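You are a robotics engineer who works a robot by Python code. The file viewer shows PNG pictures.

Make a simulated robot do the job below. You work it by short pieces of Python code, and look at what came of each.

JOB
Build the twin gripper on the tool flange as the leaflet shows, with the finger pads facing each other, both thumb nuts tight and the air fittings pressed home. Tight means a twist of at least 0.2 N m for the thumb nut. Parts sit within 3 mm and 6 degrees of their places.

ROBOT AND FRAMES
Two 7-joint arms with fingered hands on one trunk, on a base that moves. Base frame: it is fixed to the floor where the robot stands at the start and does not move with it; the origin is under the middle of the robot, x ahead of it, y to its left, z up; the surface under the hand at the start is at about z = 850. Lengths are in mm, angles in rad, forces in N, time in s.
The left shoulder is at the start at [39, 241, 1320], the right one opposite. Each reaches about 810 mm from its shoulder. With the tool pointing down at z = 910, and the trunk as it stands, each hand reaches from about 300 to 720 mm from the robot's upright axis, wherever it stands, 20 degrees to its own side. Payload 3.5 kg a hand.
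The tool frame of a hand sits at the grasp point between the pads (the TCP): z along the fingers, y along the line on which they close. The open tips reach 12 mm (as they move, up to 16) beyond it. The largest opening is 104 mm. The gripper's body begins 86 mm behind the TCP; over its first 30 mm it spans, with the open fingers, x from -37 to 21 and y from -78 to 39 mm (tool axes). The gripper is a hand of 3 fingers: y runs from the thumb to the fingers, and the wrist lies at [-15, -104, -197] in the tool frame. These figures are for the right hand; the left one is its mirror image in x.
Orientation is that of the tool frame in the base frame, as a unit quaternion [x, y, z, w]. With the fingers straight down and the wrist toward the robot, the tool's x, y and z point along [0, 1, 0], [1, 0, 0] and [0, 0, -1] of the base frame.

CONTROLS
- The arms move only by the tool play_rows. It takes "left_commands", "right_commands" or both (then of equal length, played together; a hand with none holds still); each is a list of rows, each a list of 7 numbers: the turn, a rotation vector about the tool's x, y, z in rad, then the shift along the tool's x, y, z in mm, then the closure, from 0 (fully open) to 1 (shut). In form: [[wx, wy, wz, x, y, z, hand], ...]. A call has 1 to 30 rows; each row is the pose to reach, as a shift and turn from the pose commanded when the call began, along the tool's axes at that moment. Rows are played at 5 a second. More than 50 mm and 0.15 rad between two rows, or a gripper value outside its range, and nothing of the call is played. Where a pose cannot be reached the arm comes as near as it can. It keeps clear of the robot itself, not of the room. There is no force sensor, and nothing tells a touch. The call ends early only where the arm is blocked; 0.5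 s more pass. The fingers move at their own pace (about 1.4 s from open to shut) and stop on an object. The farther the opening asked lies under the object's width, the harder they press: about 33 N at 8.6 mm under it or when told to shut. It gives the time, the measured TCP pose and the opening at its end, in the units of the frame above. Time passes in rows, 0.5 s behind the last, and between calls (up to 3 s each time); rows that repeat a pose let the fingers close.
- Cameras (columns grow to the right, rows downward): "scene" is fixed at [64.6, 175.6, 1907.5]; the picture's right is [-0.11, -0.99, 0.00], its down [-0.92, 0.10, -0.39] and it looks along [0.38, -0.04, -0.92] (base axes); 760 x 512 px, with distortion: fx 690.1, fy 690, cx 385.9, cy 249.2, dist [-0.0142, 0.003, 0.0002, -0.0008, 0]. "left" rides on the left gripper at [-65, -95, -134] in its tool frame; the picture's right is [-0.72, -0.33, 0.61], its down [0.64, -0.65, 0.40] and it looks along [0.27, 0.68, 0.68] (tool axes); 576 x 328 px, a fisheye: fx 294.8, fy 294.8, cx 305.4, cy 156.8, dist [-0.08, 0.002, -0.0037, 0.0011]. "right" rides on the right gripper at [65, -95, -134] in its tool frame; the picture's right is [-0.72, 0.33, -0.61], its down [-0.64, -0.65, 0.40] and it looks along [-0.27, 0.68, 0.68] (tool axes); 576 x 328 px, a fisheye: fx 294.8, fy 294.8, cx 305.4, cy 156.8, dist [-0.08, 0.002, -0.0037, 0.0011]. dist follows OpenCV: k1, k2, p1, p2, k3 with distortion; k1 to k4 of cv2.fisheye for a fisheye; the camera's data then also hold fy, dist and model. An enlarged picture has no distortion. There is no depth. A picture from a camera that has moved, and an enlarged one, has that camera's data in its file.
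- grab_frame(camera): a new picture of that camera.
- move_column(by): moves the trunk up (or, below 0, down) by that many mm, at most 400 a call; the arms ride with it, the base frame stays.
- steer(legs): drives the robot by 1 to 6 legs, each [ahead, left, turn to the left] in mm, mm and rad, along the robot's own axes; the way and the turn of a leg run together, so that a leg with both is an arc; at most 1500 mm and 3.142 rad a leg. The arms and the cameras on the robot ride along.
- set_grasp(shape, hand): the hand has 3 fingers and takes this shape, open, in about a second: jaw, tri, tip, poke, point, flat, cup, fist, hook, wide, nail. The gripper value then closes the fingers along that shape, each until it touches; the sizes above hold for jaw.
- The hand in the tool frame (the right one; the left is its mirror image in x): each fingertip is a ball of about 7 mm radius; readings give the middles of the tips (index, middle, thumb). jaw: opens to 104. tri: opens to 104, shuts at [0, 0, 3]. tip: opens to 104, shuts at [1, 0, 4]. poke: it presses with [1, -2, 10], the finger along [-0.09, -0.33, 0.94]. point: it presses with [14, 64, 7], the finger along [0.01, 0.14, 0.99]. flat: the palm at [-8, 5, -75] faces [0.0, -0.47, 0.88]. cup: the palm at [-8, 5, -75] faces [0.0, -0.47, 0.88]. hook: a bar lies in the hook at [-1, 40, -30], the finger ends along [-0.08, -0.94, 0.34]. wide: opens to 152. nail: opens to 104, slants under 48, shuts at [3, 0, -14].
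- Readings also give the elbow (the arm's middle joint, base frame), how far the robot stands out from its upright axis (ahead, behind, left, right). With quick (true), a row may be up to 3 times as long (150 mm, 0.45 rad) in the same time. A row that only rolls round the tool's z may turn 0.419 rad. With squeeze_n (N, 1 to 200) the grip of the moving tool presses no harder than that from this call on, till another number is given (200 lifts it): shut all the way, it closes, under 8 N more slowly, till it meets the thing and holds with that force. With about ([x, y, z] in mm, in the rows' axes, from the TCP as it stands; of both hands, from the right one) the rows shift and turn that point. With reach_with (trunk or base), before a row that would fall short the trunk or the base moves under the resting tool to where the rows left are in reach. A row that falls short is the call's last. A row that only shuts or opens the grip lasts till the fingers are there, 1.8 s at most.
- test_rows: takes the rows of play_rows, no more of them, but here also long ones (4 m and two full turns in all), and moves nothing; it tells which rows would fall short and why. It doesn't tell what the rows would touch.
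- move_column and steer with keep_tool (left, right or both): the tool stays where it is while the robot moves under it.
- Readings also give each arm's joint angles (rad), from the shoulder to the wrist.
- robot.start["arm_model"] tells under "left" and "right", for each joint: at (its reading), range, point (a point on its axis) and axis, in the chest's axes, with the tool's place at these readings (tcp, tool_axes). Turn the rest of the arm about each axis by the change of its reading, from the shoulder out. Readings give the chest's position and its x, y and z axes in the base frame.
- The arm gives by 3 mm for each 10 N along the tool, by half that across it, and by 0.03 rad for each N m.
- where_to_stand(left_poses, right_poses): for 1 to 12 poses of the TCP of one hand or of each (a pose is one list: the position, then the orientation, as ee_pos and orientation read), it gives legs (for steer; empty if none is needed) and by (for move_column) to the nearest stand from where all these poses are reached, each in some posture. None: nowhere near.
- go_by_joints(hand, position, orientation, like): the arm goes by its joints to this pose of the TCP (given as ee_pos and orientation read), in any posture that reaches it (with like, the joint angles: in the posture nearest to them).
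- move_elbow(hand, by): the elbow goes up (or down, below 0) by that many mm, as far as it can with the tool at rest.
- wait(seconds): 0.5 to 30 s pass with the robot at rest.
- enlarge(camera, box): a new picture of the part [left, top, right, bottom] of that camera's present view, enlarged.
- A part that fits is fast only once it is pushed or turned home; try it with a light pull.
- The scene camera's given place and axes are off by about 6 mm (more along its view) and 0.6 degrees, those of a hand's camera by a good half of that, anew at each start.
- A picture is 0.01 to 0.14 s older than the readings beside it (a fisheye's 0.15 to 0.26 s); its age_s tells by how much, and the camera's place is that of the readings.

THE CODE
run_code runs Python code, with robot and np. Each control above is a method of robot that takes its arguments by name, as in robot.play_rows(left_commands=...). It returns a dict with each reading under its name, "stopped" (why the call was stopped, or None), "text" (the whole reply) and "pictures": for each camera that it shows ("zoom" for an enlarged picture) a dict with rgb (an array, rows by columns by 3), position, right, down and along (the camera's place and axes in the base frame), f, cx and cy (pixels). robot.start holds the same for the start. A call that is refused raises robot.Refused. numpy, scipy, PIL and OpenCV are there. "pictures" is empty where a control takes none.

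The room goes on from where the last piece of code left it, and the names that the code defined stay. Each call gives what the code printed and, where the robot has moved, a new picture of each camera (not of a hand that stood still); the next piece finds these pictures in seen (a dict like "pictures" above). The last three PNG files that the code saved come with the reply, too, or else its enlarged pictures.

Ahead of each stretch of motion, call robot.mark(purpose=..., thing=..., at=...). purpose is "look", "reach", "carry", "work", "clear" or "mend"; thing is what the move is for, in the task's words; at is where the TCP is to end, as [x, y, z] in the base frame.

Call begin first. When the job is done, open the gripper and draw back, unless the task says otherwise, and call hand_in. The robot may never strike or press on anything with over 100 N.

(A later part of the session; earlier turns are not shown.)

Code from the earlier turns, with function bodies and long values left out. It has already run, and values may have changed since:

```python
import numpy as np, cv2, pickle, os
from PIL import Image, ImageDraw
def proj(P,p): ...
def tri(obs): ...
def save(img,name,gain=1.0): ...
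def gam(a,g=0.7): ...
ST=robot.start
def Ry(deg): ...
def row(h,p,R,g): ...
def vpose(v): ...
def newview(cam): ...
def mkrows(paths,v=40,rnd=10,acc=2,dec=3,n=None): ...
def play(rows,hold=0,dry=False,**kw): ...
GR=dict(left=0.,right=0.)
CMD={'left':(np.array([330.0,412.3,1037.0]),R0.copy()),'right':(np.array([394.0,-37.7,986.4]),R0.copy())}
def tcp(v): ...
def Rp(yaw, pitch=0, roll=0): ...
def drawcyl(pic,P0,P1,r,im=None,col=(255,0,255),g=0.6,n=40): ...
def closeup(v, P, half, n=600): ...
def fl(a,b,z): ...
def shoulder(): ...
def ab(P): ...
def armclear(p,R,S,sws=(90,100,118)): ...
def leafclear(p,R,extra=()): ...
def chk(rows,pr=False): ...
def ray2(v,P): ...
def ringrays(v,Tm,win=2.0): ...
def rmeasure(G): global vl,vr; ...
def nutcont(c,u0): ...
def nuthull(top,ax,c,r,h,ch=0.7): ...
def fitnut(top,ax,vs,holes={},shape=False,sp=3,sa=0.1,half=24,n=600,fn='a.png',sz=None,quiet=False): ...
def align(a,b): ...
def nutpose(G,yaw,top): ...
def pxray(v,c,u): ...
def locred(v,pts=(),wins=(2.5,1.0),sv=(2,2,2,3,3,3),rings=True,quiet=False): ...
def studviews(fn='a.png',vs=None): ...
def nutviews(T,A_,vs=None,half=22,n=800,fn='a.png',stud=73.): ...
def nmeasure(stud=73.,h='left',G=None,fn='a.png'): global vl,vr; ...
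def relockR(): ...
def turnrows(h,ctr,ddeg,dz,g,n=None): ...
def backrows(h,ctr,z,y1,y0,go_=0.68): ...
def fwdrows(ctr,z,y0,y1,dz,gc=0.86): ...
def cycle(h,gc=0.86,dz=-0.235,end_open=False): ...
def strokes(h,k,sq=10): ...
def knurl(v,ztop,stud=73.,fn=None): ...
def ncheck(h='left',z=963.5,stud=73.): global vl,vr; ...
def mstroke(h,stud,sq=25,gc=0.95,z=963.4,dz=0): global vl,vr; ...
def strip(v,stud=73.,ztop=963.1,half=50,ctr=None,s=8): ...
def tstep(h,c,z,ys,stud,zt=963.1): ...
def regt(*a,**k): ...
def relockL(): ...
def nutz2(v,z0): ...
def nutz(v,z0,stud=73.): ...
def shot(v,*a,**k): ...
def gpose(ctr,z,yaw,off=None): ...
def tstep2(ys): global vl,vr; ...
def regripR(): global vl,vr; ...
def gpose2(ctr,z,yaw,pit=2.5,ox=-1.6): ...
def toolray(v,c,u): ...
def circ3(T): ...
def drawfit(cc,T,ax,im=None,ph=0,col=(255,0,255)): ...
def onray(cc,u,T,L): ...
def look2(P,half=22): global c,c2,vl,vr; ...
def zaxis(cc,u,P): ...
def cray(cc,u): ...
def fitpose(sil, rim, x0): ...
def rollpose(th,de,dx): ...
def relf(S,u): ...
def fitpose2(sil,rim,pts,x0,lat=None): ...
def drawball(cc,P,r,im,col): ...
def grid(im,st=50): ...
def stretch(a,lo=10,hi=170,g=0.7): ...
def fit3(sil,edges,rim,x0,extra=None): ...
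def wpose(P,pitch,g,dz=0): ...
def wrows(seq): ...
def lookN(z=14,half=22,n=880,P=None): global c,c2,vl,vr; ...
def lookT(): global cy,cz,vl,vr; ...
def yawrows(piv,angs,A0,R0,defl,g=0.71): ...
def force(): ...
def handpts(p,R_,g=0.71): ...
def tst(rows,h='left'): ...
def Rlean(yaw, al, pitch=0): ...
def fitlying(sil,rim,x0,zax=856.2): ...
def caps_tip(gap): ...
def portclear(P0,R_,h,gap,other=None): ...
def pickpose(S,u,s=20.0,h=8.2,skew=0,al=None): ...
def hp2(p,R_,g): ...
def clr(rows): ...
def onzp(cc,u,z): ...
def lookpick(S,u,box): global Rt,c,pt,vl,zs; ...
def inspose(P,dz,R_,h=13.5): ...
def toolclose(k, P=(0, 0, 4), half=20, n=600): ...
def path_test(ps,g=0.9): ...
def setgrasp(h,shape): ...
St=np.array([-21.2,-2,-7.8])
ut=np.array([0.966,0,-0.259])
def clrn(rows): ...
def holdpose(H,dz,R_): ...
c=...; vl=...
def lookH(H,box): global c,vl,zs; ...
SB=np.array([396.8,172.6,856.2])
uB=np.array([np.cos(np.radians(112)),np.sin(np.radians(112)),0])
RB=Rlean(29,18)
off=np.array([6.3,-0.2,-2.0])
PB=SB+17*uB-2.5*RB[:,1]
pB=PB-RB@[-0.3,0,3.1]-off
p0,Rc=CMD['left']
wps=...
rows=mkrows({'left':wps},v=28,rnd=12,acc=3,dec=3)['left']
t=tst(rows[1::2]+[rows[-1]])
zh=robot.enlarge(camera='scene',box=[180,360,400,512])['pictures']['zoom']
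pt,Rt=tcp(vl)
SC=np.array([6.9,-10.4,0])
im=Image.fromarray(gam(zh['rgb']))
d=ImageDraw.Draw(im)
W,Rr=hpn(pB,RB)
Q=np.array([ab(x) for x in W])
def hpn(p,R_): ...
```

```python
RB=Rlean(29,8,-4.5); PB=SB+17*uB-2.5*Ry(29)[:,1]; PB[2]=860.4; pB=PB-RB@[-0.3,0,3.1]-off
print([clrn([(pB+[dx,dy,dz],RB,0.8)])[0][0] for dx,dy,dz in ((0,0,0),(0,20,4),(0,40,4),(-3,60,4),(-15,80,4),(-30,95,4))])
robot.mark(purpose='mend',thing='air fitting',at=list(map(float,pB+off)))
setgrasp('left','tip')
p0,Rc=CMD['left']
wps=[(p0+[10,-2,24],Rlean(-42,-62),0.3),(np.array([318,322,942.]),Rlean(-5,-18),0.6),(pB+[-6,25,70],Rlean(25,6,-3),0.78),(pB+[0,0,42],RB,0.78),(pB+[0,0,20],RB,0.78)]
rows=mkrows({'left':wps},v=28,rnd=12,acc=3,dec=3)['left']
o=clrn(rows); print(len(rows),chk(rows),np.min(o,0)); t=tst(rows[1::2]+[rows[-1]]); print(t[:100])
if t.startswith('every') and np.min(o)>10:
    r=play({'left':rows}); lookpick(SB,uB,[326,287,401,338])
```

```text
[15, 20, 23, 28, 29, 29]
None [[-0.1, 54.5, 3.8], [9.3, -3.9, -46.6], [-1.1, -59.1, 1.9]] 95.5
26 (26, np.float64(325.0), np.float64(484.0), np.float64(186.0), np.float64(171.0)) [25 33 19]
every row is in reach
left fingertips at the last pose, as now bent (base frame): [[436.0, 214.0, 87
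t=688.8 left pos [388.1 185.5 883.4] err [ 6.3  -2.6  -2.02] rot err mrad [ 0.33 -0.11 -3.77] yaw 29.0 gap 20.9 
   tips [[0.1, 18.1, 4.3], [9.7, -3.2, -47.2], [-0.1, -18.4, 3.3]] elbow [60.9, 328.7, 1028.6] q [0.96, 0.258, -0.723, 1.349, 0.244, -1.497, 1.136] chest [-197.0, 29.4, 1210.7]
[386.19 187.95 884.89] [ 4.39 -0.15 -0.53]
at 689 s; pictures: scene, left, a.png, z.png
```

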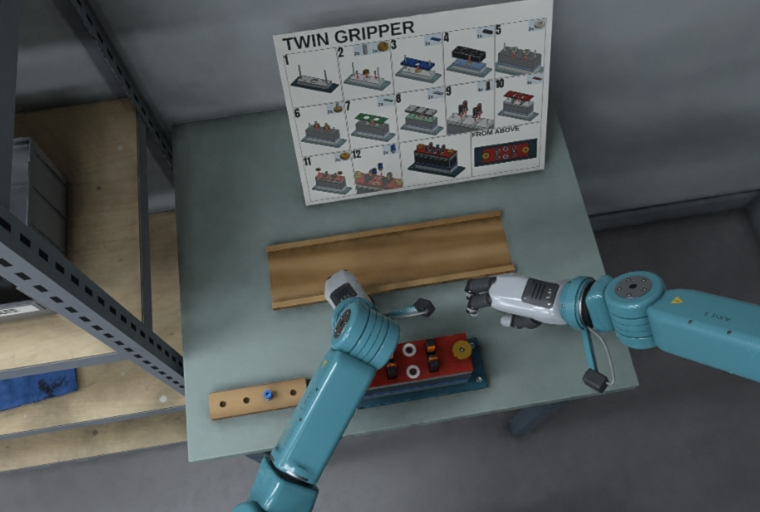

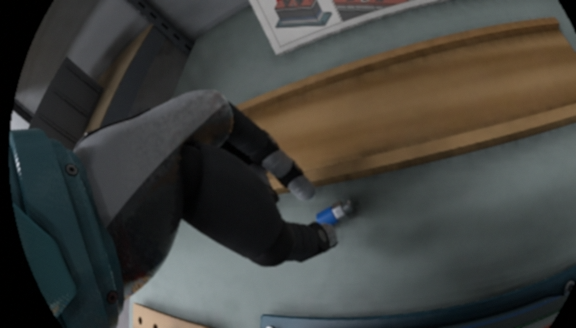

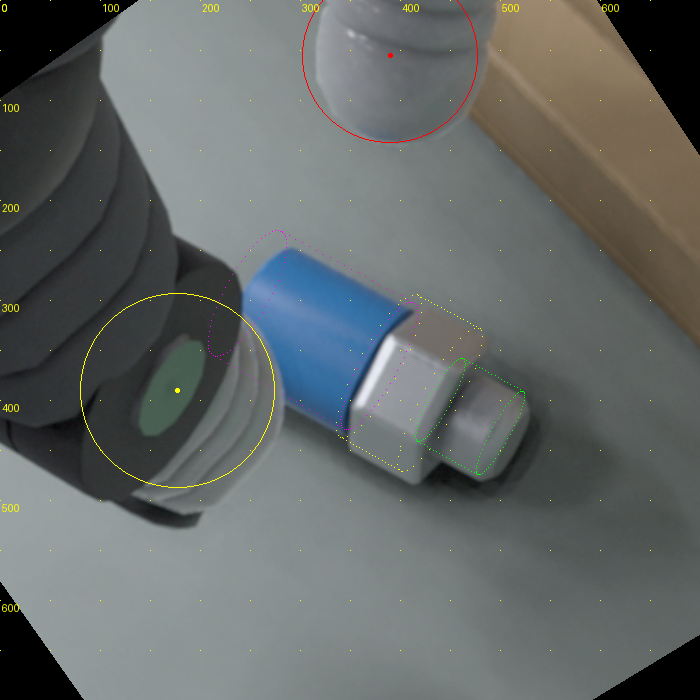

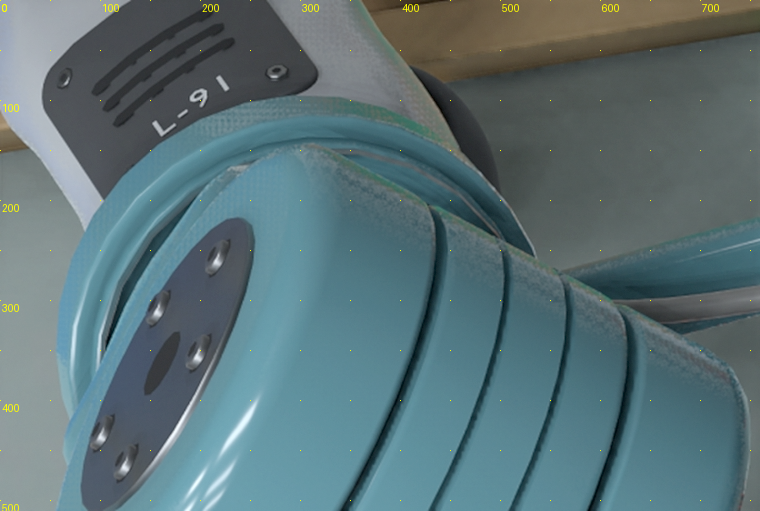

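```python
p0,Rc=CMD['left']
rows=mkrows({'left':[(p0+[0.6,0.0,-20.3],Rc,0.78)]},v=8,acc=2,dec=3)['left']
r=play({'left':rows}); lookpick(SB,uB,[326,287,401,338])
```

```text
t=690.1 left pos [388.9 187.8 864. ] err [ 6.5  -0.3  -1.12] rot err mrad [ 2.13 -1.26 -5.41] yaw 29.0 gap 21.0 
   tips [[0.1, 18.1, 4.3], [9.7, -3.2, -47.2], [-0.1, -18.4, 3.3]] elbow [53.4, 324.9, 1019.3] q [0.934, 0.253, -0.73, 1.312, 0.225, -1.443, 1.141] chest [-197.1, 29.5, 1210.7]
[387.09 187.42 863.57] [ 4.69 -0.68 -1.55]
at 690 s; pictures: scene, left, a.png, z.png
```

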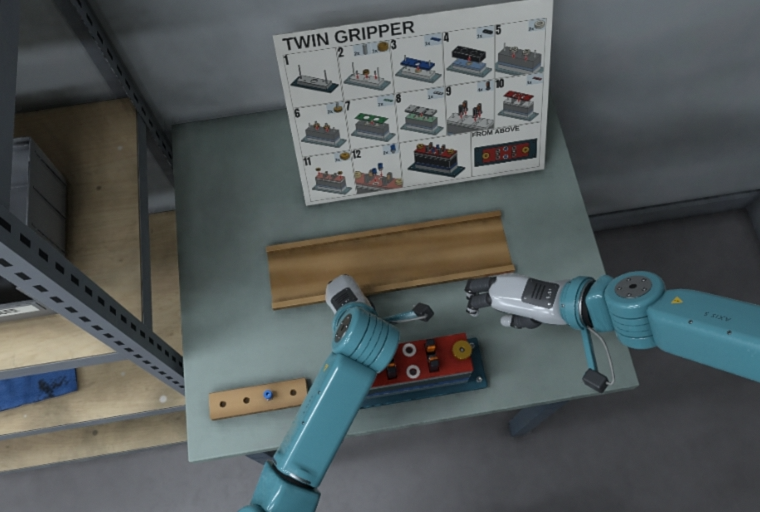

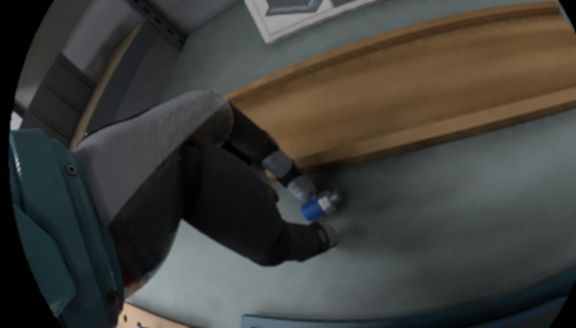

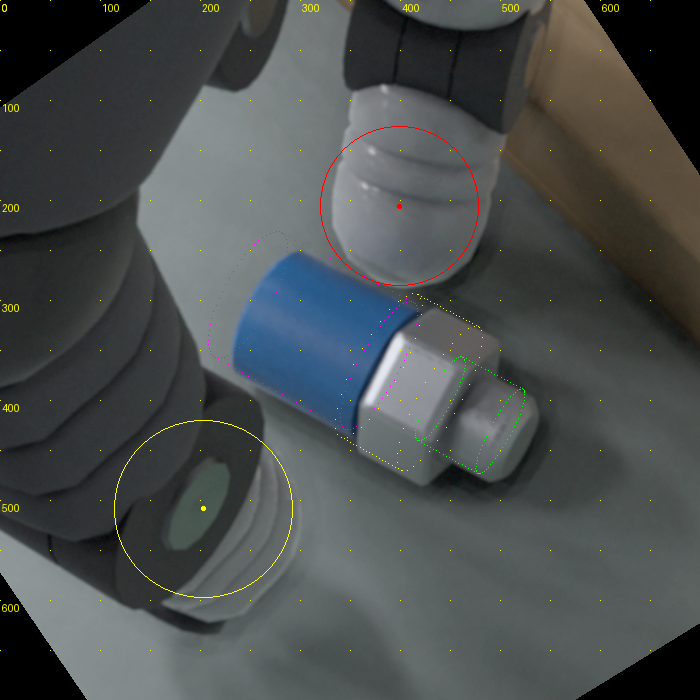

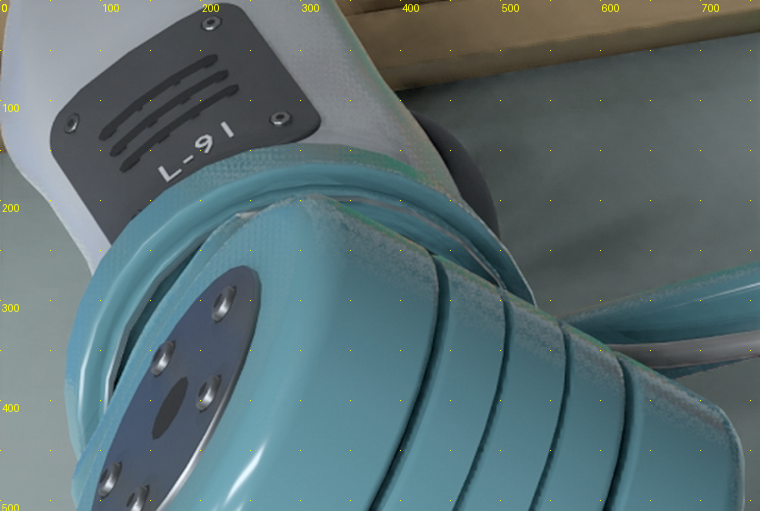

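```python
p0,Rc=CMD['left']; p1=p0-2.0*uB+[0,0,-1.2]
r=play({'left':[(p1,Rc,0.78),(p1,Rc,0.95)]},squeeze_n=4.5)
end=np.array([358.,290,0])-off; end[2]=p1[2]+1.2
rows=mkrows({'left':[(p1+[-3,14,1.2],Rc,0.95),(p1+[-5,55,1.2],Rc,0.95),(end,Rc,0.95)]},v=22,rnd=15,acc=2,dec=2)['left']; print(len(rows),[x[0] for x in clrn(rows)],chk(rows))
r=play({'left':rows})
SB=np.array([364.5,274,856.2]); lookpick(SB,uB,[255,315,330,366])
```

```text
t=691.5 left pos [389.7 185.9 861.9] err [ 6.55 -0.35 -2.02] rot err mrad [ 1.13 -2.98 -5.27] yaw 29.0 gap 8.1 
   tips [[-0.4, 10.2, 3.6], [9.8, -2.9, -51.9], [-0.6, -12.7, 3.7]] elbow [56.1, 324.5, 1017.3] q [0.937, 0.244, -0.731, 1.299, 0.222, -1.436, 1.143] chest [-197.1, 29.4, 1210.7]
8 [15, 15, 17, 22, 22, 27, 26, 25] (8, np.float64(453.0), np.float64(490.0), np.float64(171.0), np.float64(160.0))
t=693.5 left pos [356.6 288.7 862.3] err [ 4.9  -1.5  -2.82] rot err mrad [ 1.13 -2.98 -5.27] yaw 29.0 gap 8.7 
   tips [[-0.4, 10.2, 3.6], [8.1, -3.0, -54.3], [-0.6, -12.7, 3.7]] elbow [12.2, 405.0, 1014.6] q [0.805, 0.52, -0.627, 1.532, 0.36, -1.422, 1.059] chest [-196.9, 29.4, 1210.4]
[357.63 288.5  862.34] [ 5.93 -1.7  -2.78]
at 694 s; pictures: scene, left, a.png, z.png
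```

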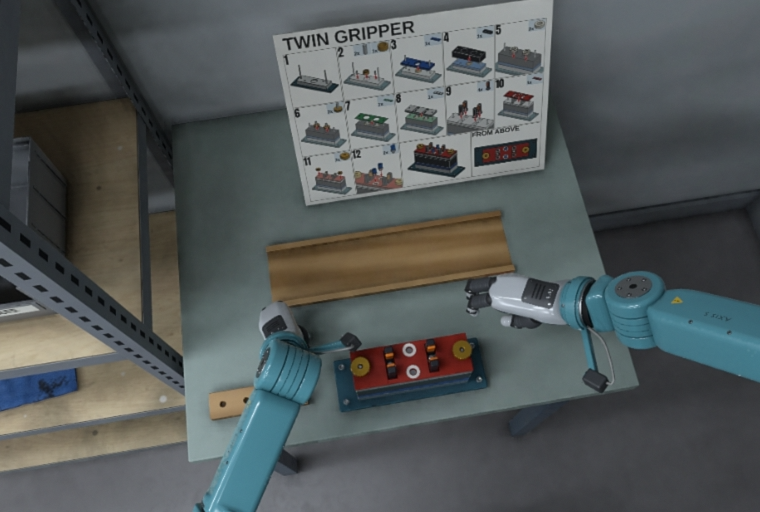

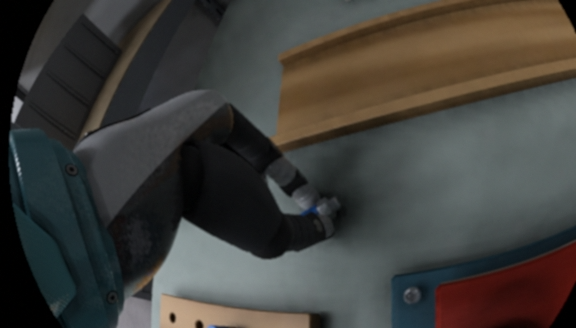

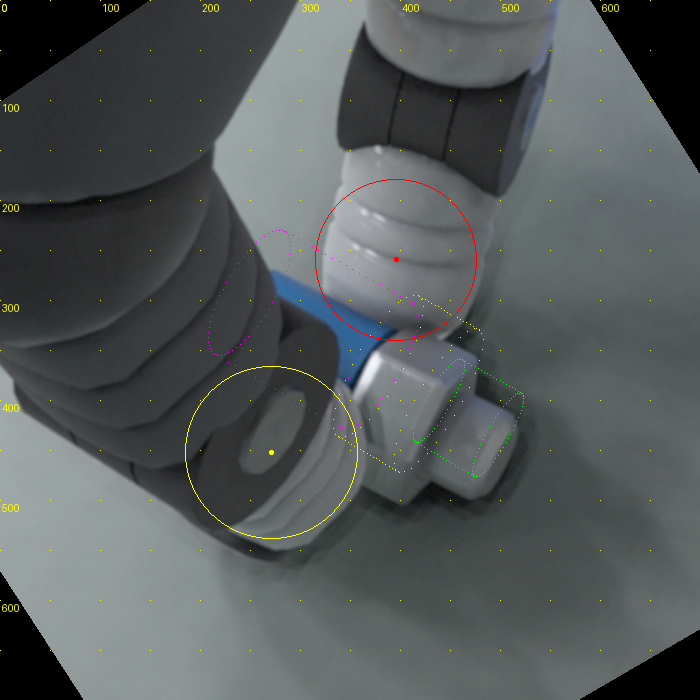

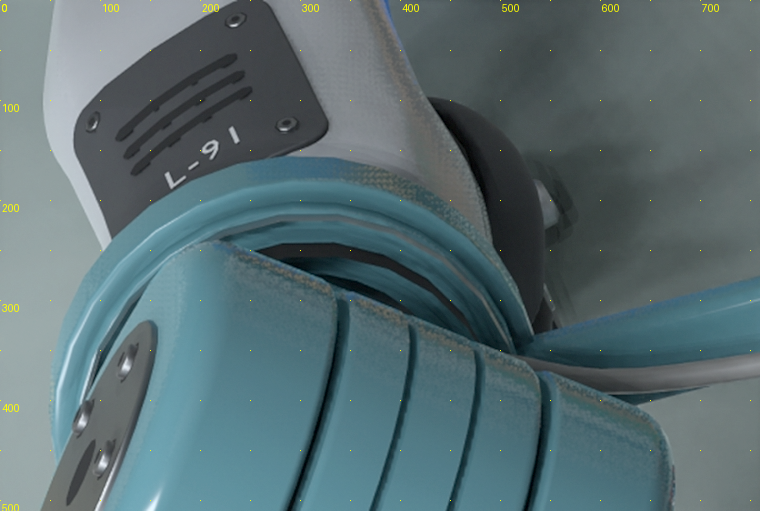

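```python
import inspect
a=robot.grab_frame(camera='left')['pictures']['left']
b=robot.grab_frame(camera='scene')['pictures']['scene']
zs=robot.enlarge(camera='scene',box=[255,315,330,366])['pictures']['zoom']
save(gam(a['rgb']),'l.png'); save(gam(b['rgb']),'s.png'); save(grid(gam(zs['rgb'])),'z.png')
print({k:v for k,v in ST.items() if k.startswith('left')})
```

```text
{'left_ee_pos': [356.6, 288.7, 862.3], 'left_orientation': [0.506, 0.859, -0.068, 0.041], 'left_finger_gap': 8.7, 'left_shape': 'tip', 'left_fingertips': [[-0.4, 10.2, 3.6], [8.1, -3.0, -54.3], [-0.6, -12.7, 3.7]], 'left_joint angles': [0.805, 0.52, -0.627, 1.532, 0.36, -1.422, 1.059], 'left_elbow': [12.2, 405.0, 1014.6], "left joints allow a turn about the tool's z of": [1.92, -1.396]}
at 694 s; pictures: l.png, s.png, z.png
```

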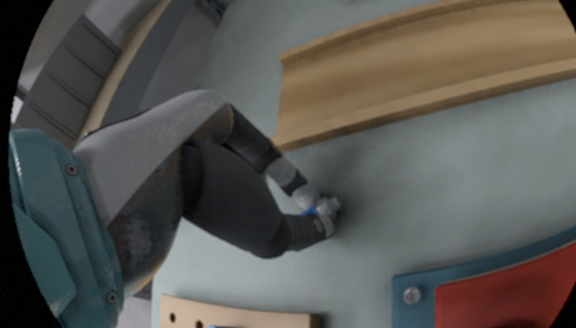

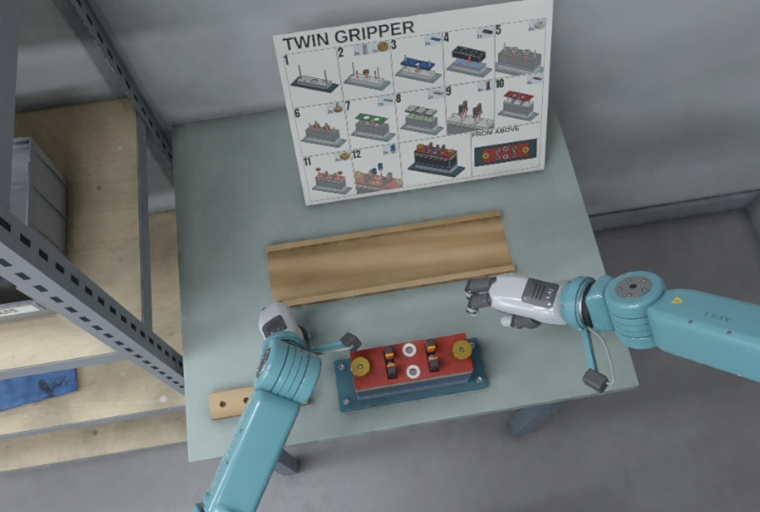

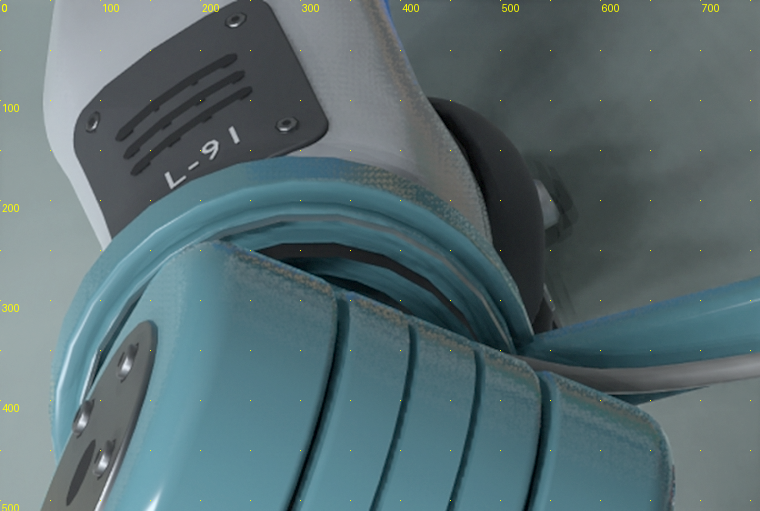

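```python
p0,R0=CMD['left']
robot.mark(purpose='mend',thing='air fitting B: let go to take it with the nails',at=[357,288,890])
r=play({'left':[(p0,R0,0.78)]})
rows=mkrows({'left':[(p0+[0,0,26],Rlean(25,13,-1),0.76)]},v=14)
print(len(rows['left']),clrn(rows['left']))
r=play(rows)
setgrasp('left','nail')
print(ST['left_ee_pos'])
```

```text
t=695.1 left pos [356.6 288.7 862.5] err [ 4.9  -1.5  -2.62] rot err mrad [ 2.13 -1.26 -5.41] yaw 29.0 gap 23.1 
   tips [[0.1, 19.9, 3.9], [8.7, -4.0, -47.0], [0.3, -19.1, 2.6]] elbow [12.2, 405.0, 1014.6] q [0.805, 0.52, -0.628, 1.532, 0.36, -1.424, 1.059] chest [-197.0, 29.4, 1210.4]
14 [(26, 20, 33), (29, 21, 34), (32, 24, 36), (35, 26, 38), (38, 28, 39), (42, 30, 41), (45, 33, 43), (48, 35, 45), (47, 37, 47), (46, 39, 49), (46, 41, 52), (45, 43, 53), (45, 44, 54), (45, 45, 55)]
t=698.2 left pos [358.  290.1 889.9] err [ 6.3  -0.1  -1.22] rot err mrad [ 0.99 -1.67 -5.06] yaw 53.9 gap 24.2 
   tips [[0.4, 19.9, 3.6], [8.7, -4.0, -47.0], [-0.3, -20.0, 3.4]] elbow [-1.2, 392.3, 995.7] q [0.723, 0.464, -0.517, 1.662, 0.176, -1.56, 1.52] chest [-196.9, 29.4, 1210.5]
None [[-0.7, 57.8, 1.3], [8.7, -4.0, -47.0], [-0.3, -58.4, 1.7]] 97.4
[357.9, 290.4, 889.9]
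at 700 s; pictures: scene, left
```

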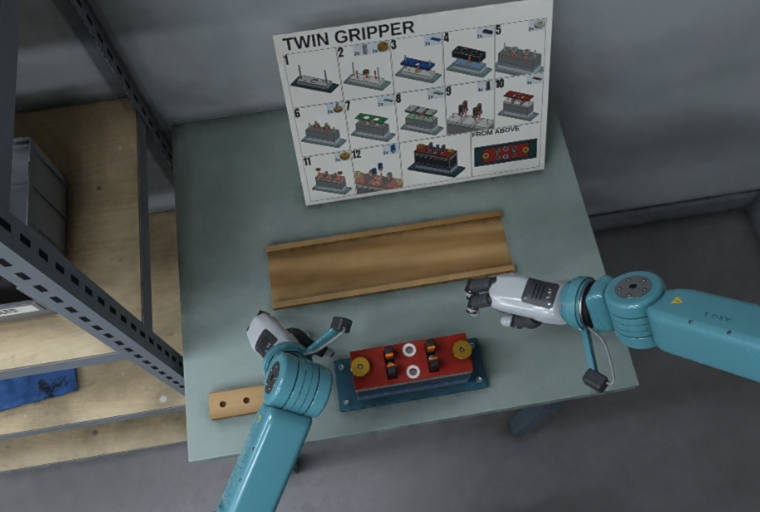

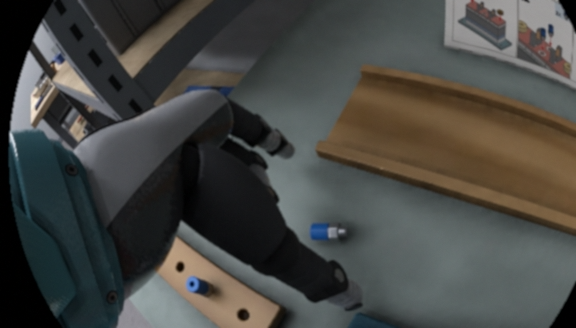

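```python
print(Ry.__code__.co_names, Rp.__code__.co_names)
print(CMD['left'])
R0=np.array([[0,1,0],[1,0,0],[0,0,-1.]])
print(Ry(0),Rlean(29,8,-4.5))
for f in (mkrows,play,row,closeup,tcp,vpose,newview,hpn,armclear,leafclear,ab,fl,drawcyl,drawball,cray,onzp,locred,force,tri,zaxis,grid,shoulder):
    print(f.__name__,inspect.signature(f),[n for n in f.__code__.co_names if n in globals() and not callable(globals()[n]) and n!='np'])
```

```text
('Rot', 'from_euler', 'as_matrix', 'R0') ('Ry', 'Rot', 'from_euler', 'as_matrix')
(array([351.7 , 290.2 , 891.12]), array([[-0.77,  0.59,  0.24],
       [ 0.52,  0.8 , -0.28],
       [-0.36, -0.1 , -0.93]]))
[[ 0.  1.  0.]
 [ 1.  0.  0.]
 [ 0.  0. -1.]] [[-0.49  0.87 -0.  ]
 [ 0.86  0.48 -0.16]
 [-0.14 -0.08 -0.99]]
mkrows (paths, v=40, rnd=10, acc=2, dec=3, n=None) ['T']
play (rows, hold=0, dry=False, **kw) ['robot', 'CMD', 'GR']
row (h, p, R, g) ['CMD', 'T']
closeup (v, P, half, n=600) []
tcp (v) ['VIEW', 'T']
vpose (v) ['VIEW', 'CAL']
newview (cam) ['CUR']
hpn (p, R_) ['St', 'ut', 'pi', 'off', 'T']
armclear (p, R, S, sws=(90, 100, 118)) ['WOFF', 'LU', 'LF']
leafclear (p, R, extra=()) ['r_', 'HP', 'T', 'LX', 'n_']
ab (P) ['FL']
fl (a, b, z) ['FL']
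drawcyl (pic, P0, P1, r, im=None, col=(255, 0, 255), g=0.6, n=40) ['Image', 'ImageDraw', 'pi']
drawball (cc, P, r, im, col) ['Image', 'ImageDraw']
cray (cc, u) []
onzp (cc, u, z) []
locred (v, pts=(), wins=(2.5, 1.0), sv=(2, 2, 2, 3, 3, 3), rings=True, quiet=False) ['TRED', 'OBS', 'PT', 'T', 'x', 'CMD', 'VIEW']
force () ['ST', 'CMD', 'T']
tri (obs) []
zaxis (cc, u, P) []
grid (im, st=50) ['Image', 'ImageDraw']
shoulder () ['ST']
at 700 s; pictures: none, as the robot has not moved
```

```python
SB=np.array([362.5,273,856.2]); uB=np.array([np.cos(np.radians(114)),np.sin(np.radians(114)),0])
lookpick(SB,uB,[255,300,330,351])
print(vpose(vl)[0])
```

```text
[357.65 290.29 889.44] [ 5.95  0.09 -1.68]
[ 318.69  213.27 1048.03]
at 703 s; pictures: a.png, z.png
```

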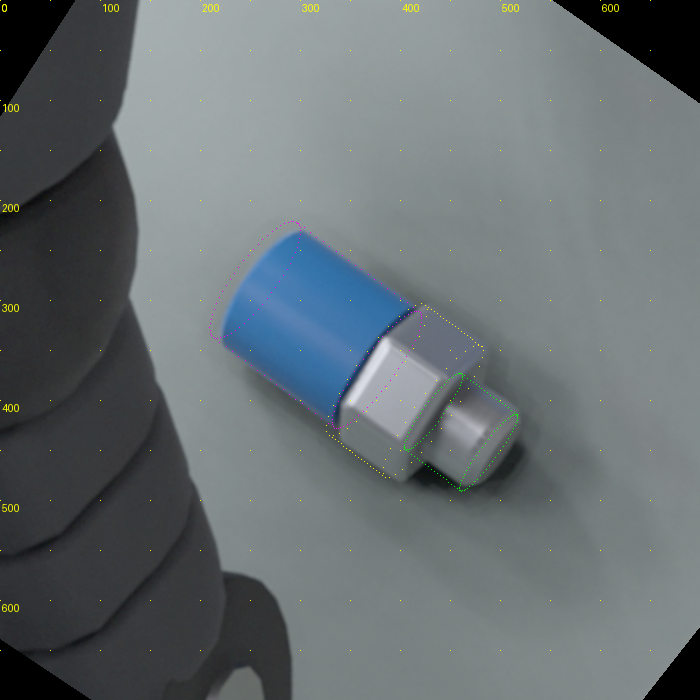

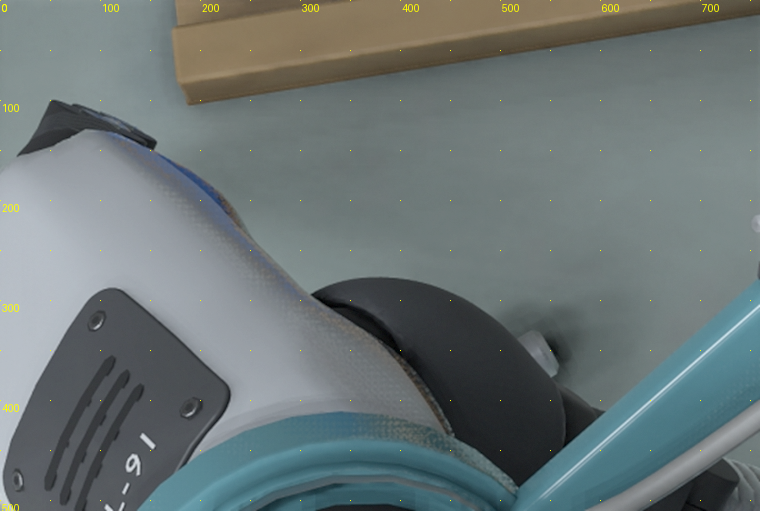

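```python
sil=[(c,(228,348),6.15),(c,(320,414),6.15),(c,(310,233),6.15),(c,(405,300),6.15)]
rim=[(c,(250,268),25.5,6.15),(c,(270,248),25.5,6.15),(c,(235,295),25.5,6.15),(c,(507,458),0,3.8)]
SB,uB=fitlying(sil,rim,[362.5,273,114])
im=drawfit(c,SB+25.5*uB,-uB); save(grid(im),'a.png')
hd=np.degrees(np.arctan2(uB[1],uB[0])); RN=Rlean(hd-90,15); print(hd,RN, RN.T@uB)
tipm=np.array([-2.6,0,-14.2])
# pinch point s=19 on the axis; tips' middle
Pp=SB+19*uB
offB=np.array([6.0,0,-2.0])
# as with A: TCP reading z 843.6 at contact
pg=Pp-RN@tipm-offB; print(pg, RN@tipm, 'TCP true',pg+offB)
print('in-hand S',RN.T@(SB-(np.r_[(pg+offB)[:2],843.0])))
```

```text
[363.35 272.38 115.31] [-0.06 -0.05 -0.01 -0.09  0.11  0.08  0.09  0.05]
115.3079846258571 [[-0.41  0.9   0.11]
 [ 0.87  0.43 -0.23]
 [-0.26  0.   -0.97]] [ 0.97 -0.   -0.26]
[349.72 288.5  843.81] [-0.5   1.05 14.39] TCP true [355.72 288.5  841.81]
in-hand S [-20.64   0.    -8.13]
at 703 s; pictures: a.png
```

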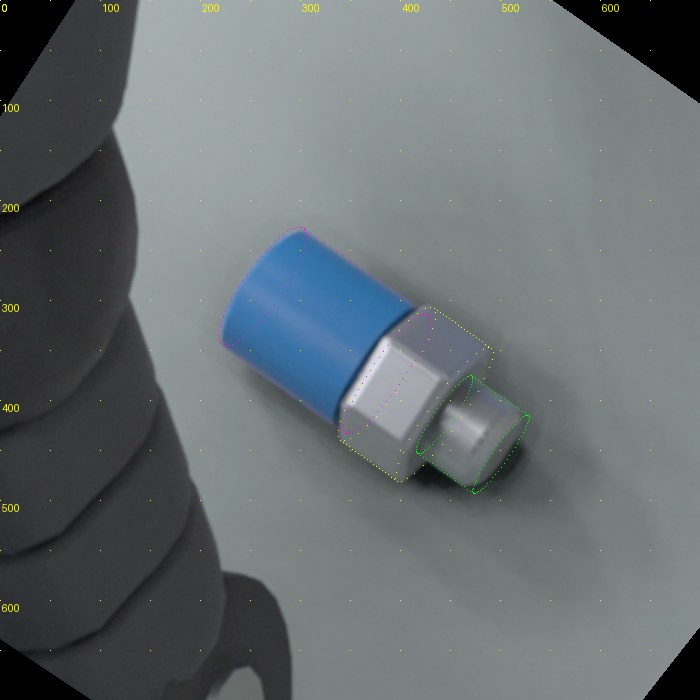

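```python
robot.mark(purpose='reach',thing='air fitting B lying on the table',at=[355.7,288.5,843.6])
p1=np.r_[pg[:2],868.]; p2=np.r_[pg[:2],850.]
rows=mkrows({'left':[(p1,RN,0.76),(p2,RN,0.76)]},v=22,rnd=6)
print(len(rows['left']),[round(g_,2) for _,_,g_ in rows['left']],clrn(rows['left']))
print(tst(rows['left'])[:300])
```

```text
11 [0.02, 0.1, 0.2, 0.3, 0.4, 0.5, 0.6, 0.7, 0.76, 0.76, 0.76] [(45, 44, 54), (46, 42, 51), (47, 39, 47), (46, 36, 44), (40, 33, 40), (36, 30, 36), (31, 27, 33), (27, 24, 30), (20, 17, 25), (11, 8, 21), (8, 4, 19)]
every row is in reach
left fingertips at the last pose, as now bent (base frame): [[409.0, 312.0, 846.0], [344.0, 305.0, 891.0], [302.0, 262.0, 846.0]]
at 704 s; pictures: scene
```

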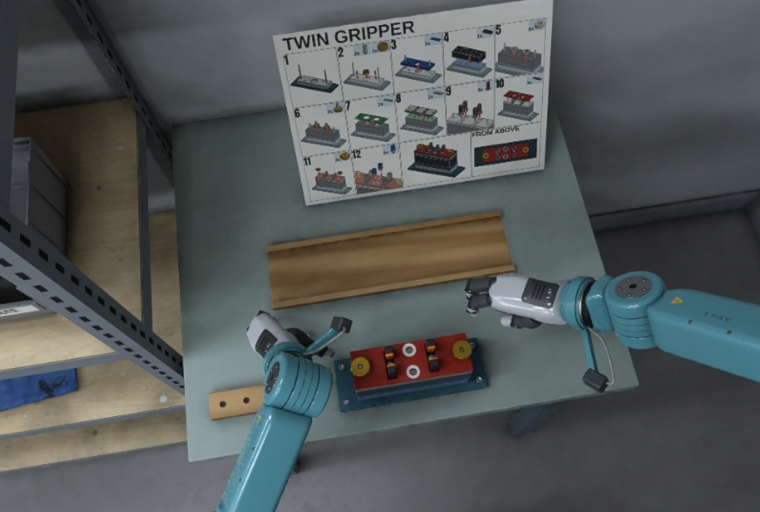

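```python
W,Rr=hpn(np.r_[pg[:2],844.3],RN)
for w,r_0 in zip(W,Rr): print(w.round(0),r_0,np.round(ab(w)))
for yw in (hd-90,hd-90+5):
  for ln in (15,20,25):
    for pi_ in (0,-5,5):
        R_=Rlean(yw,ln,pi_); pp=Pp-R_@tipm-offB; pp[2]=845.6+ (14.39-(R_@tipm)[2])-1.3
        print(round(yw),ln,pi_,clrn([(pp,R_,1)]))
```

```text
.] 10.0 [176. 105. 867.]
[381. 306. 870.] 10.0 [178. 108. 870.]
[384. 309. 873.] 10.0 [181. 112. 873.]
[387. 311. 876.] 10.0 [184. 115. 876.]
[390. 314. 879.] 10.0 [186. 118. 879.]
[390. 314. 879.] 12.0 [186. 118. 879.]
[388. 316. 887.] 12.0 [188. 116. 887.]
[386. 317. 895.] 12.0 [190. 114. 895.]
[383. 319. 903.] 12.0 [191. 111. 903.]
[381. 320. 912.] 12.0 [193. 109. 912.]
[379. 322. 920.] 12.0 [195. 107. 920.]
[344. 284. 859.] 10.0 [159.  70. 859.]
[340. 282. 860.] 10.0 [157.  66. 860.]
[336. 281. 861.] 10.0 [156.  62. 861.]
[332. 280. 863.] 10.0 [155.  58. 863.]
[329. 278. 864.] 10.0 [154.  55. 864.]
[325. 277. 865.] 10.0 [153.  51. 865.]
[325. 277. 865.] 12.0 [153.  51. 865.]
[322. 278. 871.] 12.0 [153.  48. 871.]
[319. 278. 878.] 12.0 [154.  45. 878.]
[315. 279. 884.] 12.0 [155.  41. 884.]
[312. 279. 890.] 12.0 [156.  38. 890.]
[309. 280. 896.] 12.0 [156.  35. 896.]
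[309. 280. 896.] 16.0 [156.  35. 896.]
[312. 283. 902.] 16.0 [160.  38. 902.]
[315. 287. 907.] 16.0 [163.  42. 907.]
[318. 290. 913.] 16.0 [166.  45. 913.]
[321. 294. 919.] 16.0 [170.  48. 919.]
[324. 298. 924.] 16.0 [173.  51. 924.]
[342. 308. 895.] 9.0 [182.  70. 895.]
[346. 308. 892.] 9.0 [183.  73. 892.]
[349. 309. 888.] 9.0 [183.  77. 888.]
[352. 310. 885.] 9.0 [184.  80. 885.]
[355. 310. 882.] 9.0 [184.  83. 882.]
[359. 311. 879.] 9.0 [184.  86. 879.]
[362. 271. 855.] 4.0 [144.  88. 855.]
[360. 275. 855.] 4.0 [149.  86. 855.]
[358. 279. 855.] 4.0 [153.  84. 855.]
[356. 283. 855.] 4.0 [157.  83. 855.]
[355. 287. 855.] 4.0 [161.  81. 855.]
[353. 291. 855.] 4.0 [165.  79. 855.]
[353. 318. 918.] 27.0 [192.  81. 918.]
[343. 316. 923.] 27.0 [190.  71. 923.]
[333. 313. 929.] 27.0 [188.  61. 929.]
[323. 311. 935.] 27.0 [186.  51. 935.]
[313. 308. 940.] 27.0 [184.  41. 940.]
[304. 306. 946.] 27.0 [182.  31. 946.]
[284. 293. 929.] 0.0 [170.  11. 929.]
[281. 299. 928.] 0.0 [177.   9. 928.]
[281. 307. 928.] 0.0 [185.   8. 928.]
[281. 314. 929.] 0.0 [192.   9. 929.]
[283. 321. 931.] 0.0 [198.  11. 931.]
[286. 326. 935.] 0.0 [204.  15. 935.]
[291. 331. 938.] 0.0 [208.  20. 938.]
[296. 333. 943.] 0.0 [210.  25. 943.]
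[301. 334. 948.] 0.0 [211.  30. 948.]
[307. 333. 952.] 0.0 [210.  36. 952.]
[312. 330. 956.] 0.0 [206.  41. 956.]
[317. 325. 960.] 0.0 [202.  46. 960.]
[321. 320. 962.] 0.0 [195.  49. 962.]
[323. 313. 963.] 0.0 [189.  51. 963.]
[324. 306. 963.] 0.0 [181.  51. 963.]
[323. 298. 962.] 0.0 [174.  51. 962.]
[321. 292. 960.] 0.0 [168.  48. 960.]
[318. 286. 957.] 0.0 [162.  45. 957.]
[314. 282. 953.] 0.0 [158.  40. 953.]
[309. 279. 949.] 0.0 [156.  35. 949.]
[303. 278. 944.] 0.0 [155.  29. 944.]
[297. 279. 939.] 0.0 [156.  24. 939.]
[292. 282. 935.] 0.0 [160.  18. 935.]
[287. 287. 932.] 0.0 [164.  14. 932.]
[273. 289. 933.] 0.0 [167.  -0. 933.]
[270. 297. 931.] 0.0 [176.  -3. 931.]
[269. 306. 931.] 0.0 [185.  -4. 931.]
[269. 315. 933.] 0.0 [194.  -2. 933.]
[272. 323. 935.] 0.0 [202.   0. 935.]
[276. 331. 939.] 0.0 [209.   5. 939.]
[281. 336. 944.] 0.0 [214.  11. 944.]
[288. 339. 950.] 0.0 [217.  17. 950.]
[295. 340. 956.] 0.0 [218.  24. 956.]
[302. 339. 961.] 0.0 [216.  31. 961.]
[309. 335. 966.] 0.0 [212.  38. 966.]
[314. 330. 971.] 0.0 [206.  43. 971.]
[319. 322. 974.] 0.0 [198.  47. 974.]
[322. 314. 975.] 0.0 [190.  50. 975.]
[323. 305. 976.] 0.0 [180.  51. 976.]
[322. 296. 974.] 0.0 [172.  49. 974.]
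[320. 287. 971.] 0.0 [163.  46. 971.]
[316. 280. 967.] 0.0 [156.  42. 967.]
[310. 275. 962.] 0.0 [151.  36. 962.]
[304. 272. 957.] 0.0 [148.  30. 957.]
[297. 271. 951.] 0.0 [148.  23. 951.]
[290. 272. 945.] 0.0 [149.  16. 945.]
[283. 276. 940.] 0.0 [153.   9. 940.]
[277. 281. 936.] 0.0 [159.   4. 936.]
[263. 287. 944.] 0.0 [166. -11. 944.]
[260. 296. 942.] 0.0 [175. -13. 942.]
[259. 305. 942.] 0.0 [184. -14. 942.]
[259. 314. 944.] 0.0 [194. -13. 944.]
[262. 323. 947.] 0.0 [202. -10. 947.]
[266. 330. 951.] 0.0 [209.  -5. 951.]
[272. 336. 956.] 0.0 [214.   1. 956.]
[278. 339. 961.] 0.0 [217.   8. 961.]
[285. 340. 967.] 0.0 [218.  15. 967.]
[293. 339. 973.] 0.0 [216.  22. 973.]
[300. 335. 978.] 0.0 [212.  29. 978.]
[305. 329. 983.] 0.0 [206.  34. 983.]
[310. 322. 986.] 0.0 [198.  38. 986.]
[313. 313. 988.] 0.0 [189.  41. 988.]
[314. 304. 988.] 0.0 [180.  42. 988.]
[314. 294. 986.] 0.0 [171.  41. 986.]
[311. 286. 984.] 0.0 [162.  38. 984.]
[307. 279. 979.] 0.0 [155.  33. 979.]
[301. 273. 974.] 0.0 [150.  27. 974.]
[295. 270. 969.] 0.0 [147.  20. 969.]
[288. 268. 963.] 0.0 [146.  13. 963.]
[280. 270. 957.] 0.0 [148.   6. 957.]
[273. 274. 952.] 0.0 [152.  -1. 952.]
[267. 279. 947.] 0.0 [158.  -6. 947.]
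[253. 286. 956.] 0.0 [166. -20. 956.]
[250. 295. 954.] 0.0 [174. -23. 954.]
[249. 304. 954.] 0.0 [184. -23. 954.]
[250. 313. 955.] 0.0 [193. -22. 955.]
[252. 322. 958.] 0.0 [201. -19. 958.]
[257. 329. 962.] 0.0 [209. -15. 962.]
[262. 335. 967.] 0.0 [214.  -9. 967.]
[269. 338. 973.] 0.0 [217.  -2. 973.]
[276. 339. 979.] 0.0 [217.   5. 979.]
[283. 338. 985.] 0.0 [216.  12. 985.]
[290. 334. 990.] 0.0 [212.  19. 990.]
[296. 328. 994.] 0.0 [205.  25. 994.]
[301. 321. 997.] 0.0 [198.  29. 997.]
[304. 312. 999.] 0.0 [189.  32. 999.]
[305. 303. 999.] 0.0 [179.  32. 999.]
[304. 293. 998.] 0.0 [170.  31. 998.]
[302. 285. 995.] 0.0 [162.  28. 995.]
[297. 277. 991.] 0.0 [155.  23. 991.]
[292. 272. 986.] 0.0 [149.  18. 986.]
[285. 268. 980.] 0.0 [146.  11. 980.]
[278. 267. 974.] 0.0 [146.   4. 974.]
[271. 269. 968.] 0.0 [147.  -4. 968.]
[264. 273. 963.] 0.0 [152. -10. 963.]
[258. 278. 959.] 0.0 [158. -16. 959.]
[246. 286. 969.] 0.0 [166. -28. 969.]
[243. 294. 968.] 0.0 [174. -30. 968.]
[242. 303. 967.] 0.0 [183. -31. 967.]
[243. 311. 969.] 0.0 [192. -30. 969.]
[245. 319. 971.] 0.0 [199. -27. 971.]
[249. 326. 975.] 0.0 [206. -23. 975.]
[254. 331. 980.] 0.0 [211. -17. 980.]
[260. 334. 985.] 0.0 [213. -11. 985.]
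[267. 335. 990.] 0.0 [214.  -4. 990.]
[273. 334. 996.] 0.0 [212.   2. 996.]
[ 280.  330. 1000.] 0.0 [ 209.    8. 1000.]
[ 285.  325. 1004.] 0.0 [ 203.   14. 1004.]
[ 289.  318. 1007.] 0.0 [ 196.   17. 1007.]
[ 292.  310. 1009.] 0.0 [ 188.   20. 1009.]
[ 293.  302. 1009.] 0.0 [ 179.   20. 1009.]
[ 293.  293. 1008.] 0.0 [ 171.   19. 1008.]
[ 290.  285. 1005.] 0.0 [ 163.   17. 1005.]
[ 286.  279. 1001.] 0.0 [ 156.   12. 1001.]
[281. 273. 997.] 0.0 [152.   7. 997.]
[275. 270. 992.] 0.0 [149.   1. 992.]
[269. 269. 986.] 0.0 [148.  -6. 986.]
[262. 271. 981.] 0.0 [150. -12. 981.]
[256. 274. 976.] 0.0 [154. -19. 976.]
[250. 279. 972.] 0.0 [159. -24. 972.]
[235. 286. 986.] 0.0 [167. -38. 986.]
[233. 294. 985.] 0.0 [174. -40. 985.]
[232. 301. 985.] 0.0 [182. -41. 985.]
[232. 309. 986.] 0.0 [190. -40. 986.]
[234. 316. 988.] 0.0 [197. -37. 988.]
[238. 322. 992.] 0.0 [203. -34. 992.]
[243. 327. 996.] 0.0 [207. -29. 996.]
[ 248.  330. 1001.] 0.0 [ 210.  -23. 1001.]
[ 254.  331. 1006.] 0.0 [ 210.  -17. 1006.]
[ 260.  330. 1010.] 0.0 [ 209.  -11. 1010.]
[ 266.  327. 1015.] 0.0 [ 205.   -6. 1015.]
[ 271.  322. 1018.] 0.0 [ 200.   -1. 1018.]
[ 275.  315. 1021.] 0.0 [ 194.    3. 1021.]
[ 277.  308. 1022.] 0.0 [ 186.    5. 1022.]
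[ 278.  300. 1023.] 0.0 [ 179.    5. 1023.]
[ 278.  293. 1021.] 0.0 [ 171.    4. 1021.]
[ 276.  285. 1019.] 0.0 [ 164.    2. 1019.]
[ 272.  279. 1016.] 0.0 [ 158.   -2. 1016.]
[ 267.  275. 1011.] 0.0 [ 154.   -7. 1011.]
[ 262.  272. 1007.] 0.0 [ 151.  -12. 1007.]
[ 256.  271. 1002.] 0.0 [ 150.  -18. 1002.]
[250. 272. 997.] 0.0 [152. -24. 997.]
[244. 275. 992.] 0.0 [155. -30. 992.]
[239. 280. 989.] 0.0 [160. -35. 989.]
[282. 222. 989.] 25.0 [100.   5. 989.]
[ 273.  230. 1018.] 15.0 [ 109.   -4. 1018.]
[ 269.  261. 1005.] 15.0 [ 140.   -6. 1005.]
[ 234.  303. 1029.] 50.0 [ 184.  -39. 1029.]
25 15 0 [(3, -1, 16)]
25 15 -5 [(12, -2, 19)]
25 15 5 [(-7, -3, 13)]
25 20 0 [(11, -1, 15)]
25 20 -5 [(20, -2, 18)]
25 20 5 [(2, -3, 12)]
25 25 0 [(20, -2, 14)]
25 25 -5 [(28, -2, 17)]
25 25 5 [(11, -3, 11)]
30 15 0 [(1, -1, 18)]
30 15 -5 [(11, -2, 20)]
30 15 5 [(-9, -3, 15)]
30 20 0 [(7, -1, 16)]
30 20 -5 [(17, -2, 19)]
30 20 5 [(-3, -3, 13)]
30 25 0 [(14, -2, 15)]
30 25 -5 [(24, -2, 18)]
30 25 5 [(5, -3, 12)]
at 704 s; pictures: none, as the robot has not moved
```

```python
RN=Rlean(hd-90,18); pg=Pp-RN@tipm-offB; print(pg,RN@tipm)
p1=np.r_[pg[:2],868.]; p2=np.r_[pg[:2],850.]
rows=mkrows({'left':[(p1,RN,0.76),(p2,RN,0.76)]},v=22,rnd=6)
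print(len(rows['left']),clrn(rows['left']))
r=play(rows)
lookpick(SB,uB,[255,300,330,351])
```

```text
[350.04 287.82 843.89] [-0.82  1.73 14.31]
11 [(45, 44, 54), (46, 42, 51), (47, 39, 47), (46, 36, 43), (41, 33, 40), (37, 30, 36), (34, 27, 33), (30, 24, 30), (24, 17, 25), (15, 7, 20), (12, 4, 18)]
t=709.5 left pos [357.5 285.9 847.8] err [ 7.46 -1.92 -2.2 ] rot err mrad [ 2.98 -1.3   1.76] yaw 25.3 gap 26.8 
   tips [[-2.1, 19.6, -14.1], [8.7, -3.6, -47.5], [-2.2, -21.1, -15.1]] elbow [-20.9, 428.5, 1000.1] q [0.668, 0.602, -0.592, 1.606, 0.389, -1.157, 1.105] chest [-196.5, 30.1, 1209.9]
[357.36 287.7  847.88] [ 7.32 -0.12 -2.12]
at 710 s; pictures: scene, left, a.png, z.png
```

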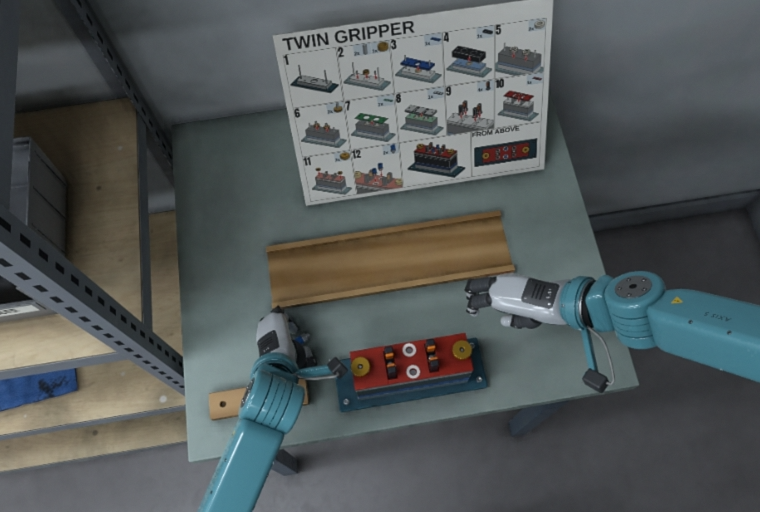

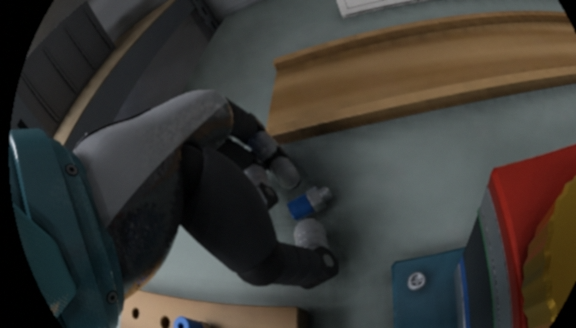

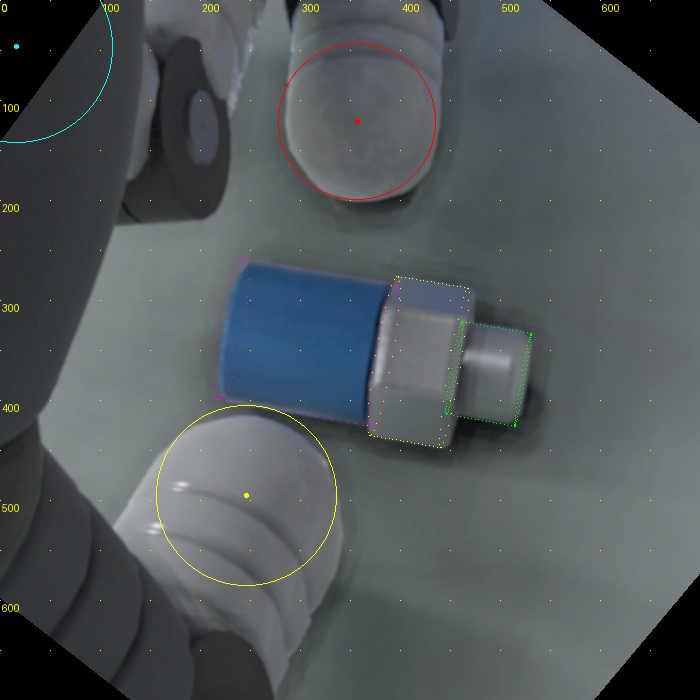

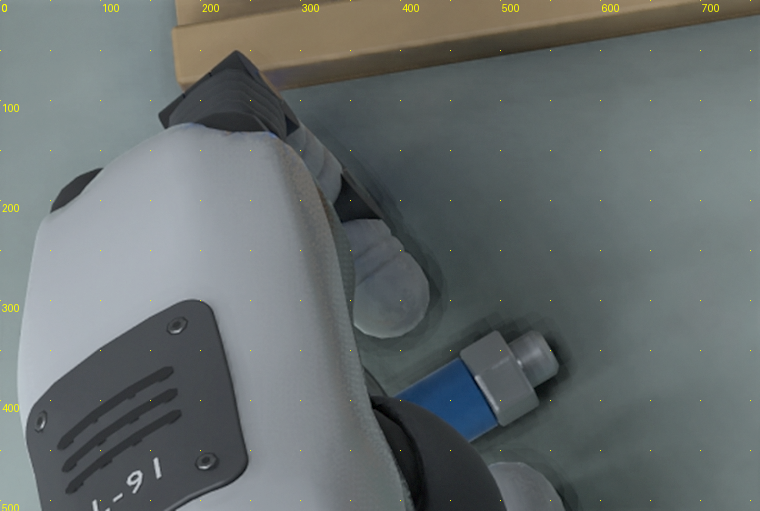

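```python
lB=np.cross([0,0,1.],uB)
tps=[pt+Rt@np.array(tp) for tp in ST['left_fingertips']]
for q_ in (tps[0],tps[2]): print('s',((q_-SB)@uB).round(1),'lat',((q_-SB)@lB).round(1),'z',q_[2].round(1))
mid=(tps[0]+tps[2])/2
d=Pp-mid; d[2]=0; print(d)
```

```text
s 18.7 lat -20.7 z 862.0
s 18.9 lat 20.0 z 862.9
[-0.39 -0.02  0.  ]
at 710 s; pictures: none, as the robot has not moved
```

```python
pc=CMD['left'][0]+d
r=play({'left':[(np.r_[pc[:2],847.5],RN,0.76),(np.r_[pc[:2],845.8],RN,0.76)]})
```

```text
t=710.2 left pos [357.3 286.5 843.7] err [ 7.65 -1.31 -2.1 ] rot err mrad [ 2.98 -1.3   1.76] yaw 25.3 gap 25.8 
   tips [[-2.1, 20.5, -14.6], [8.9, -4.3, -47.1], [-1.9, -21.5, -15.0]] elbow [-23.5, 427.8, 995.0] q [0.665, 0.6, -0.592, 1.597, 0.386, -1.148, 1.105] chest [-196.5, 30.1, 1209.9]
at 710 s; pictures: scene, left
```

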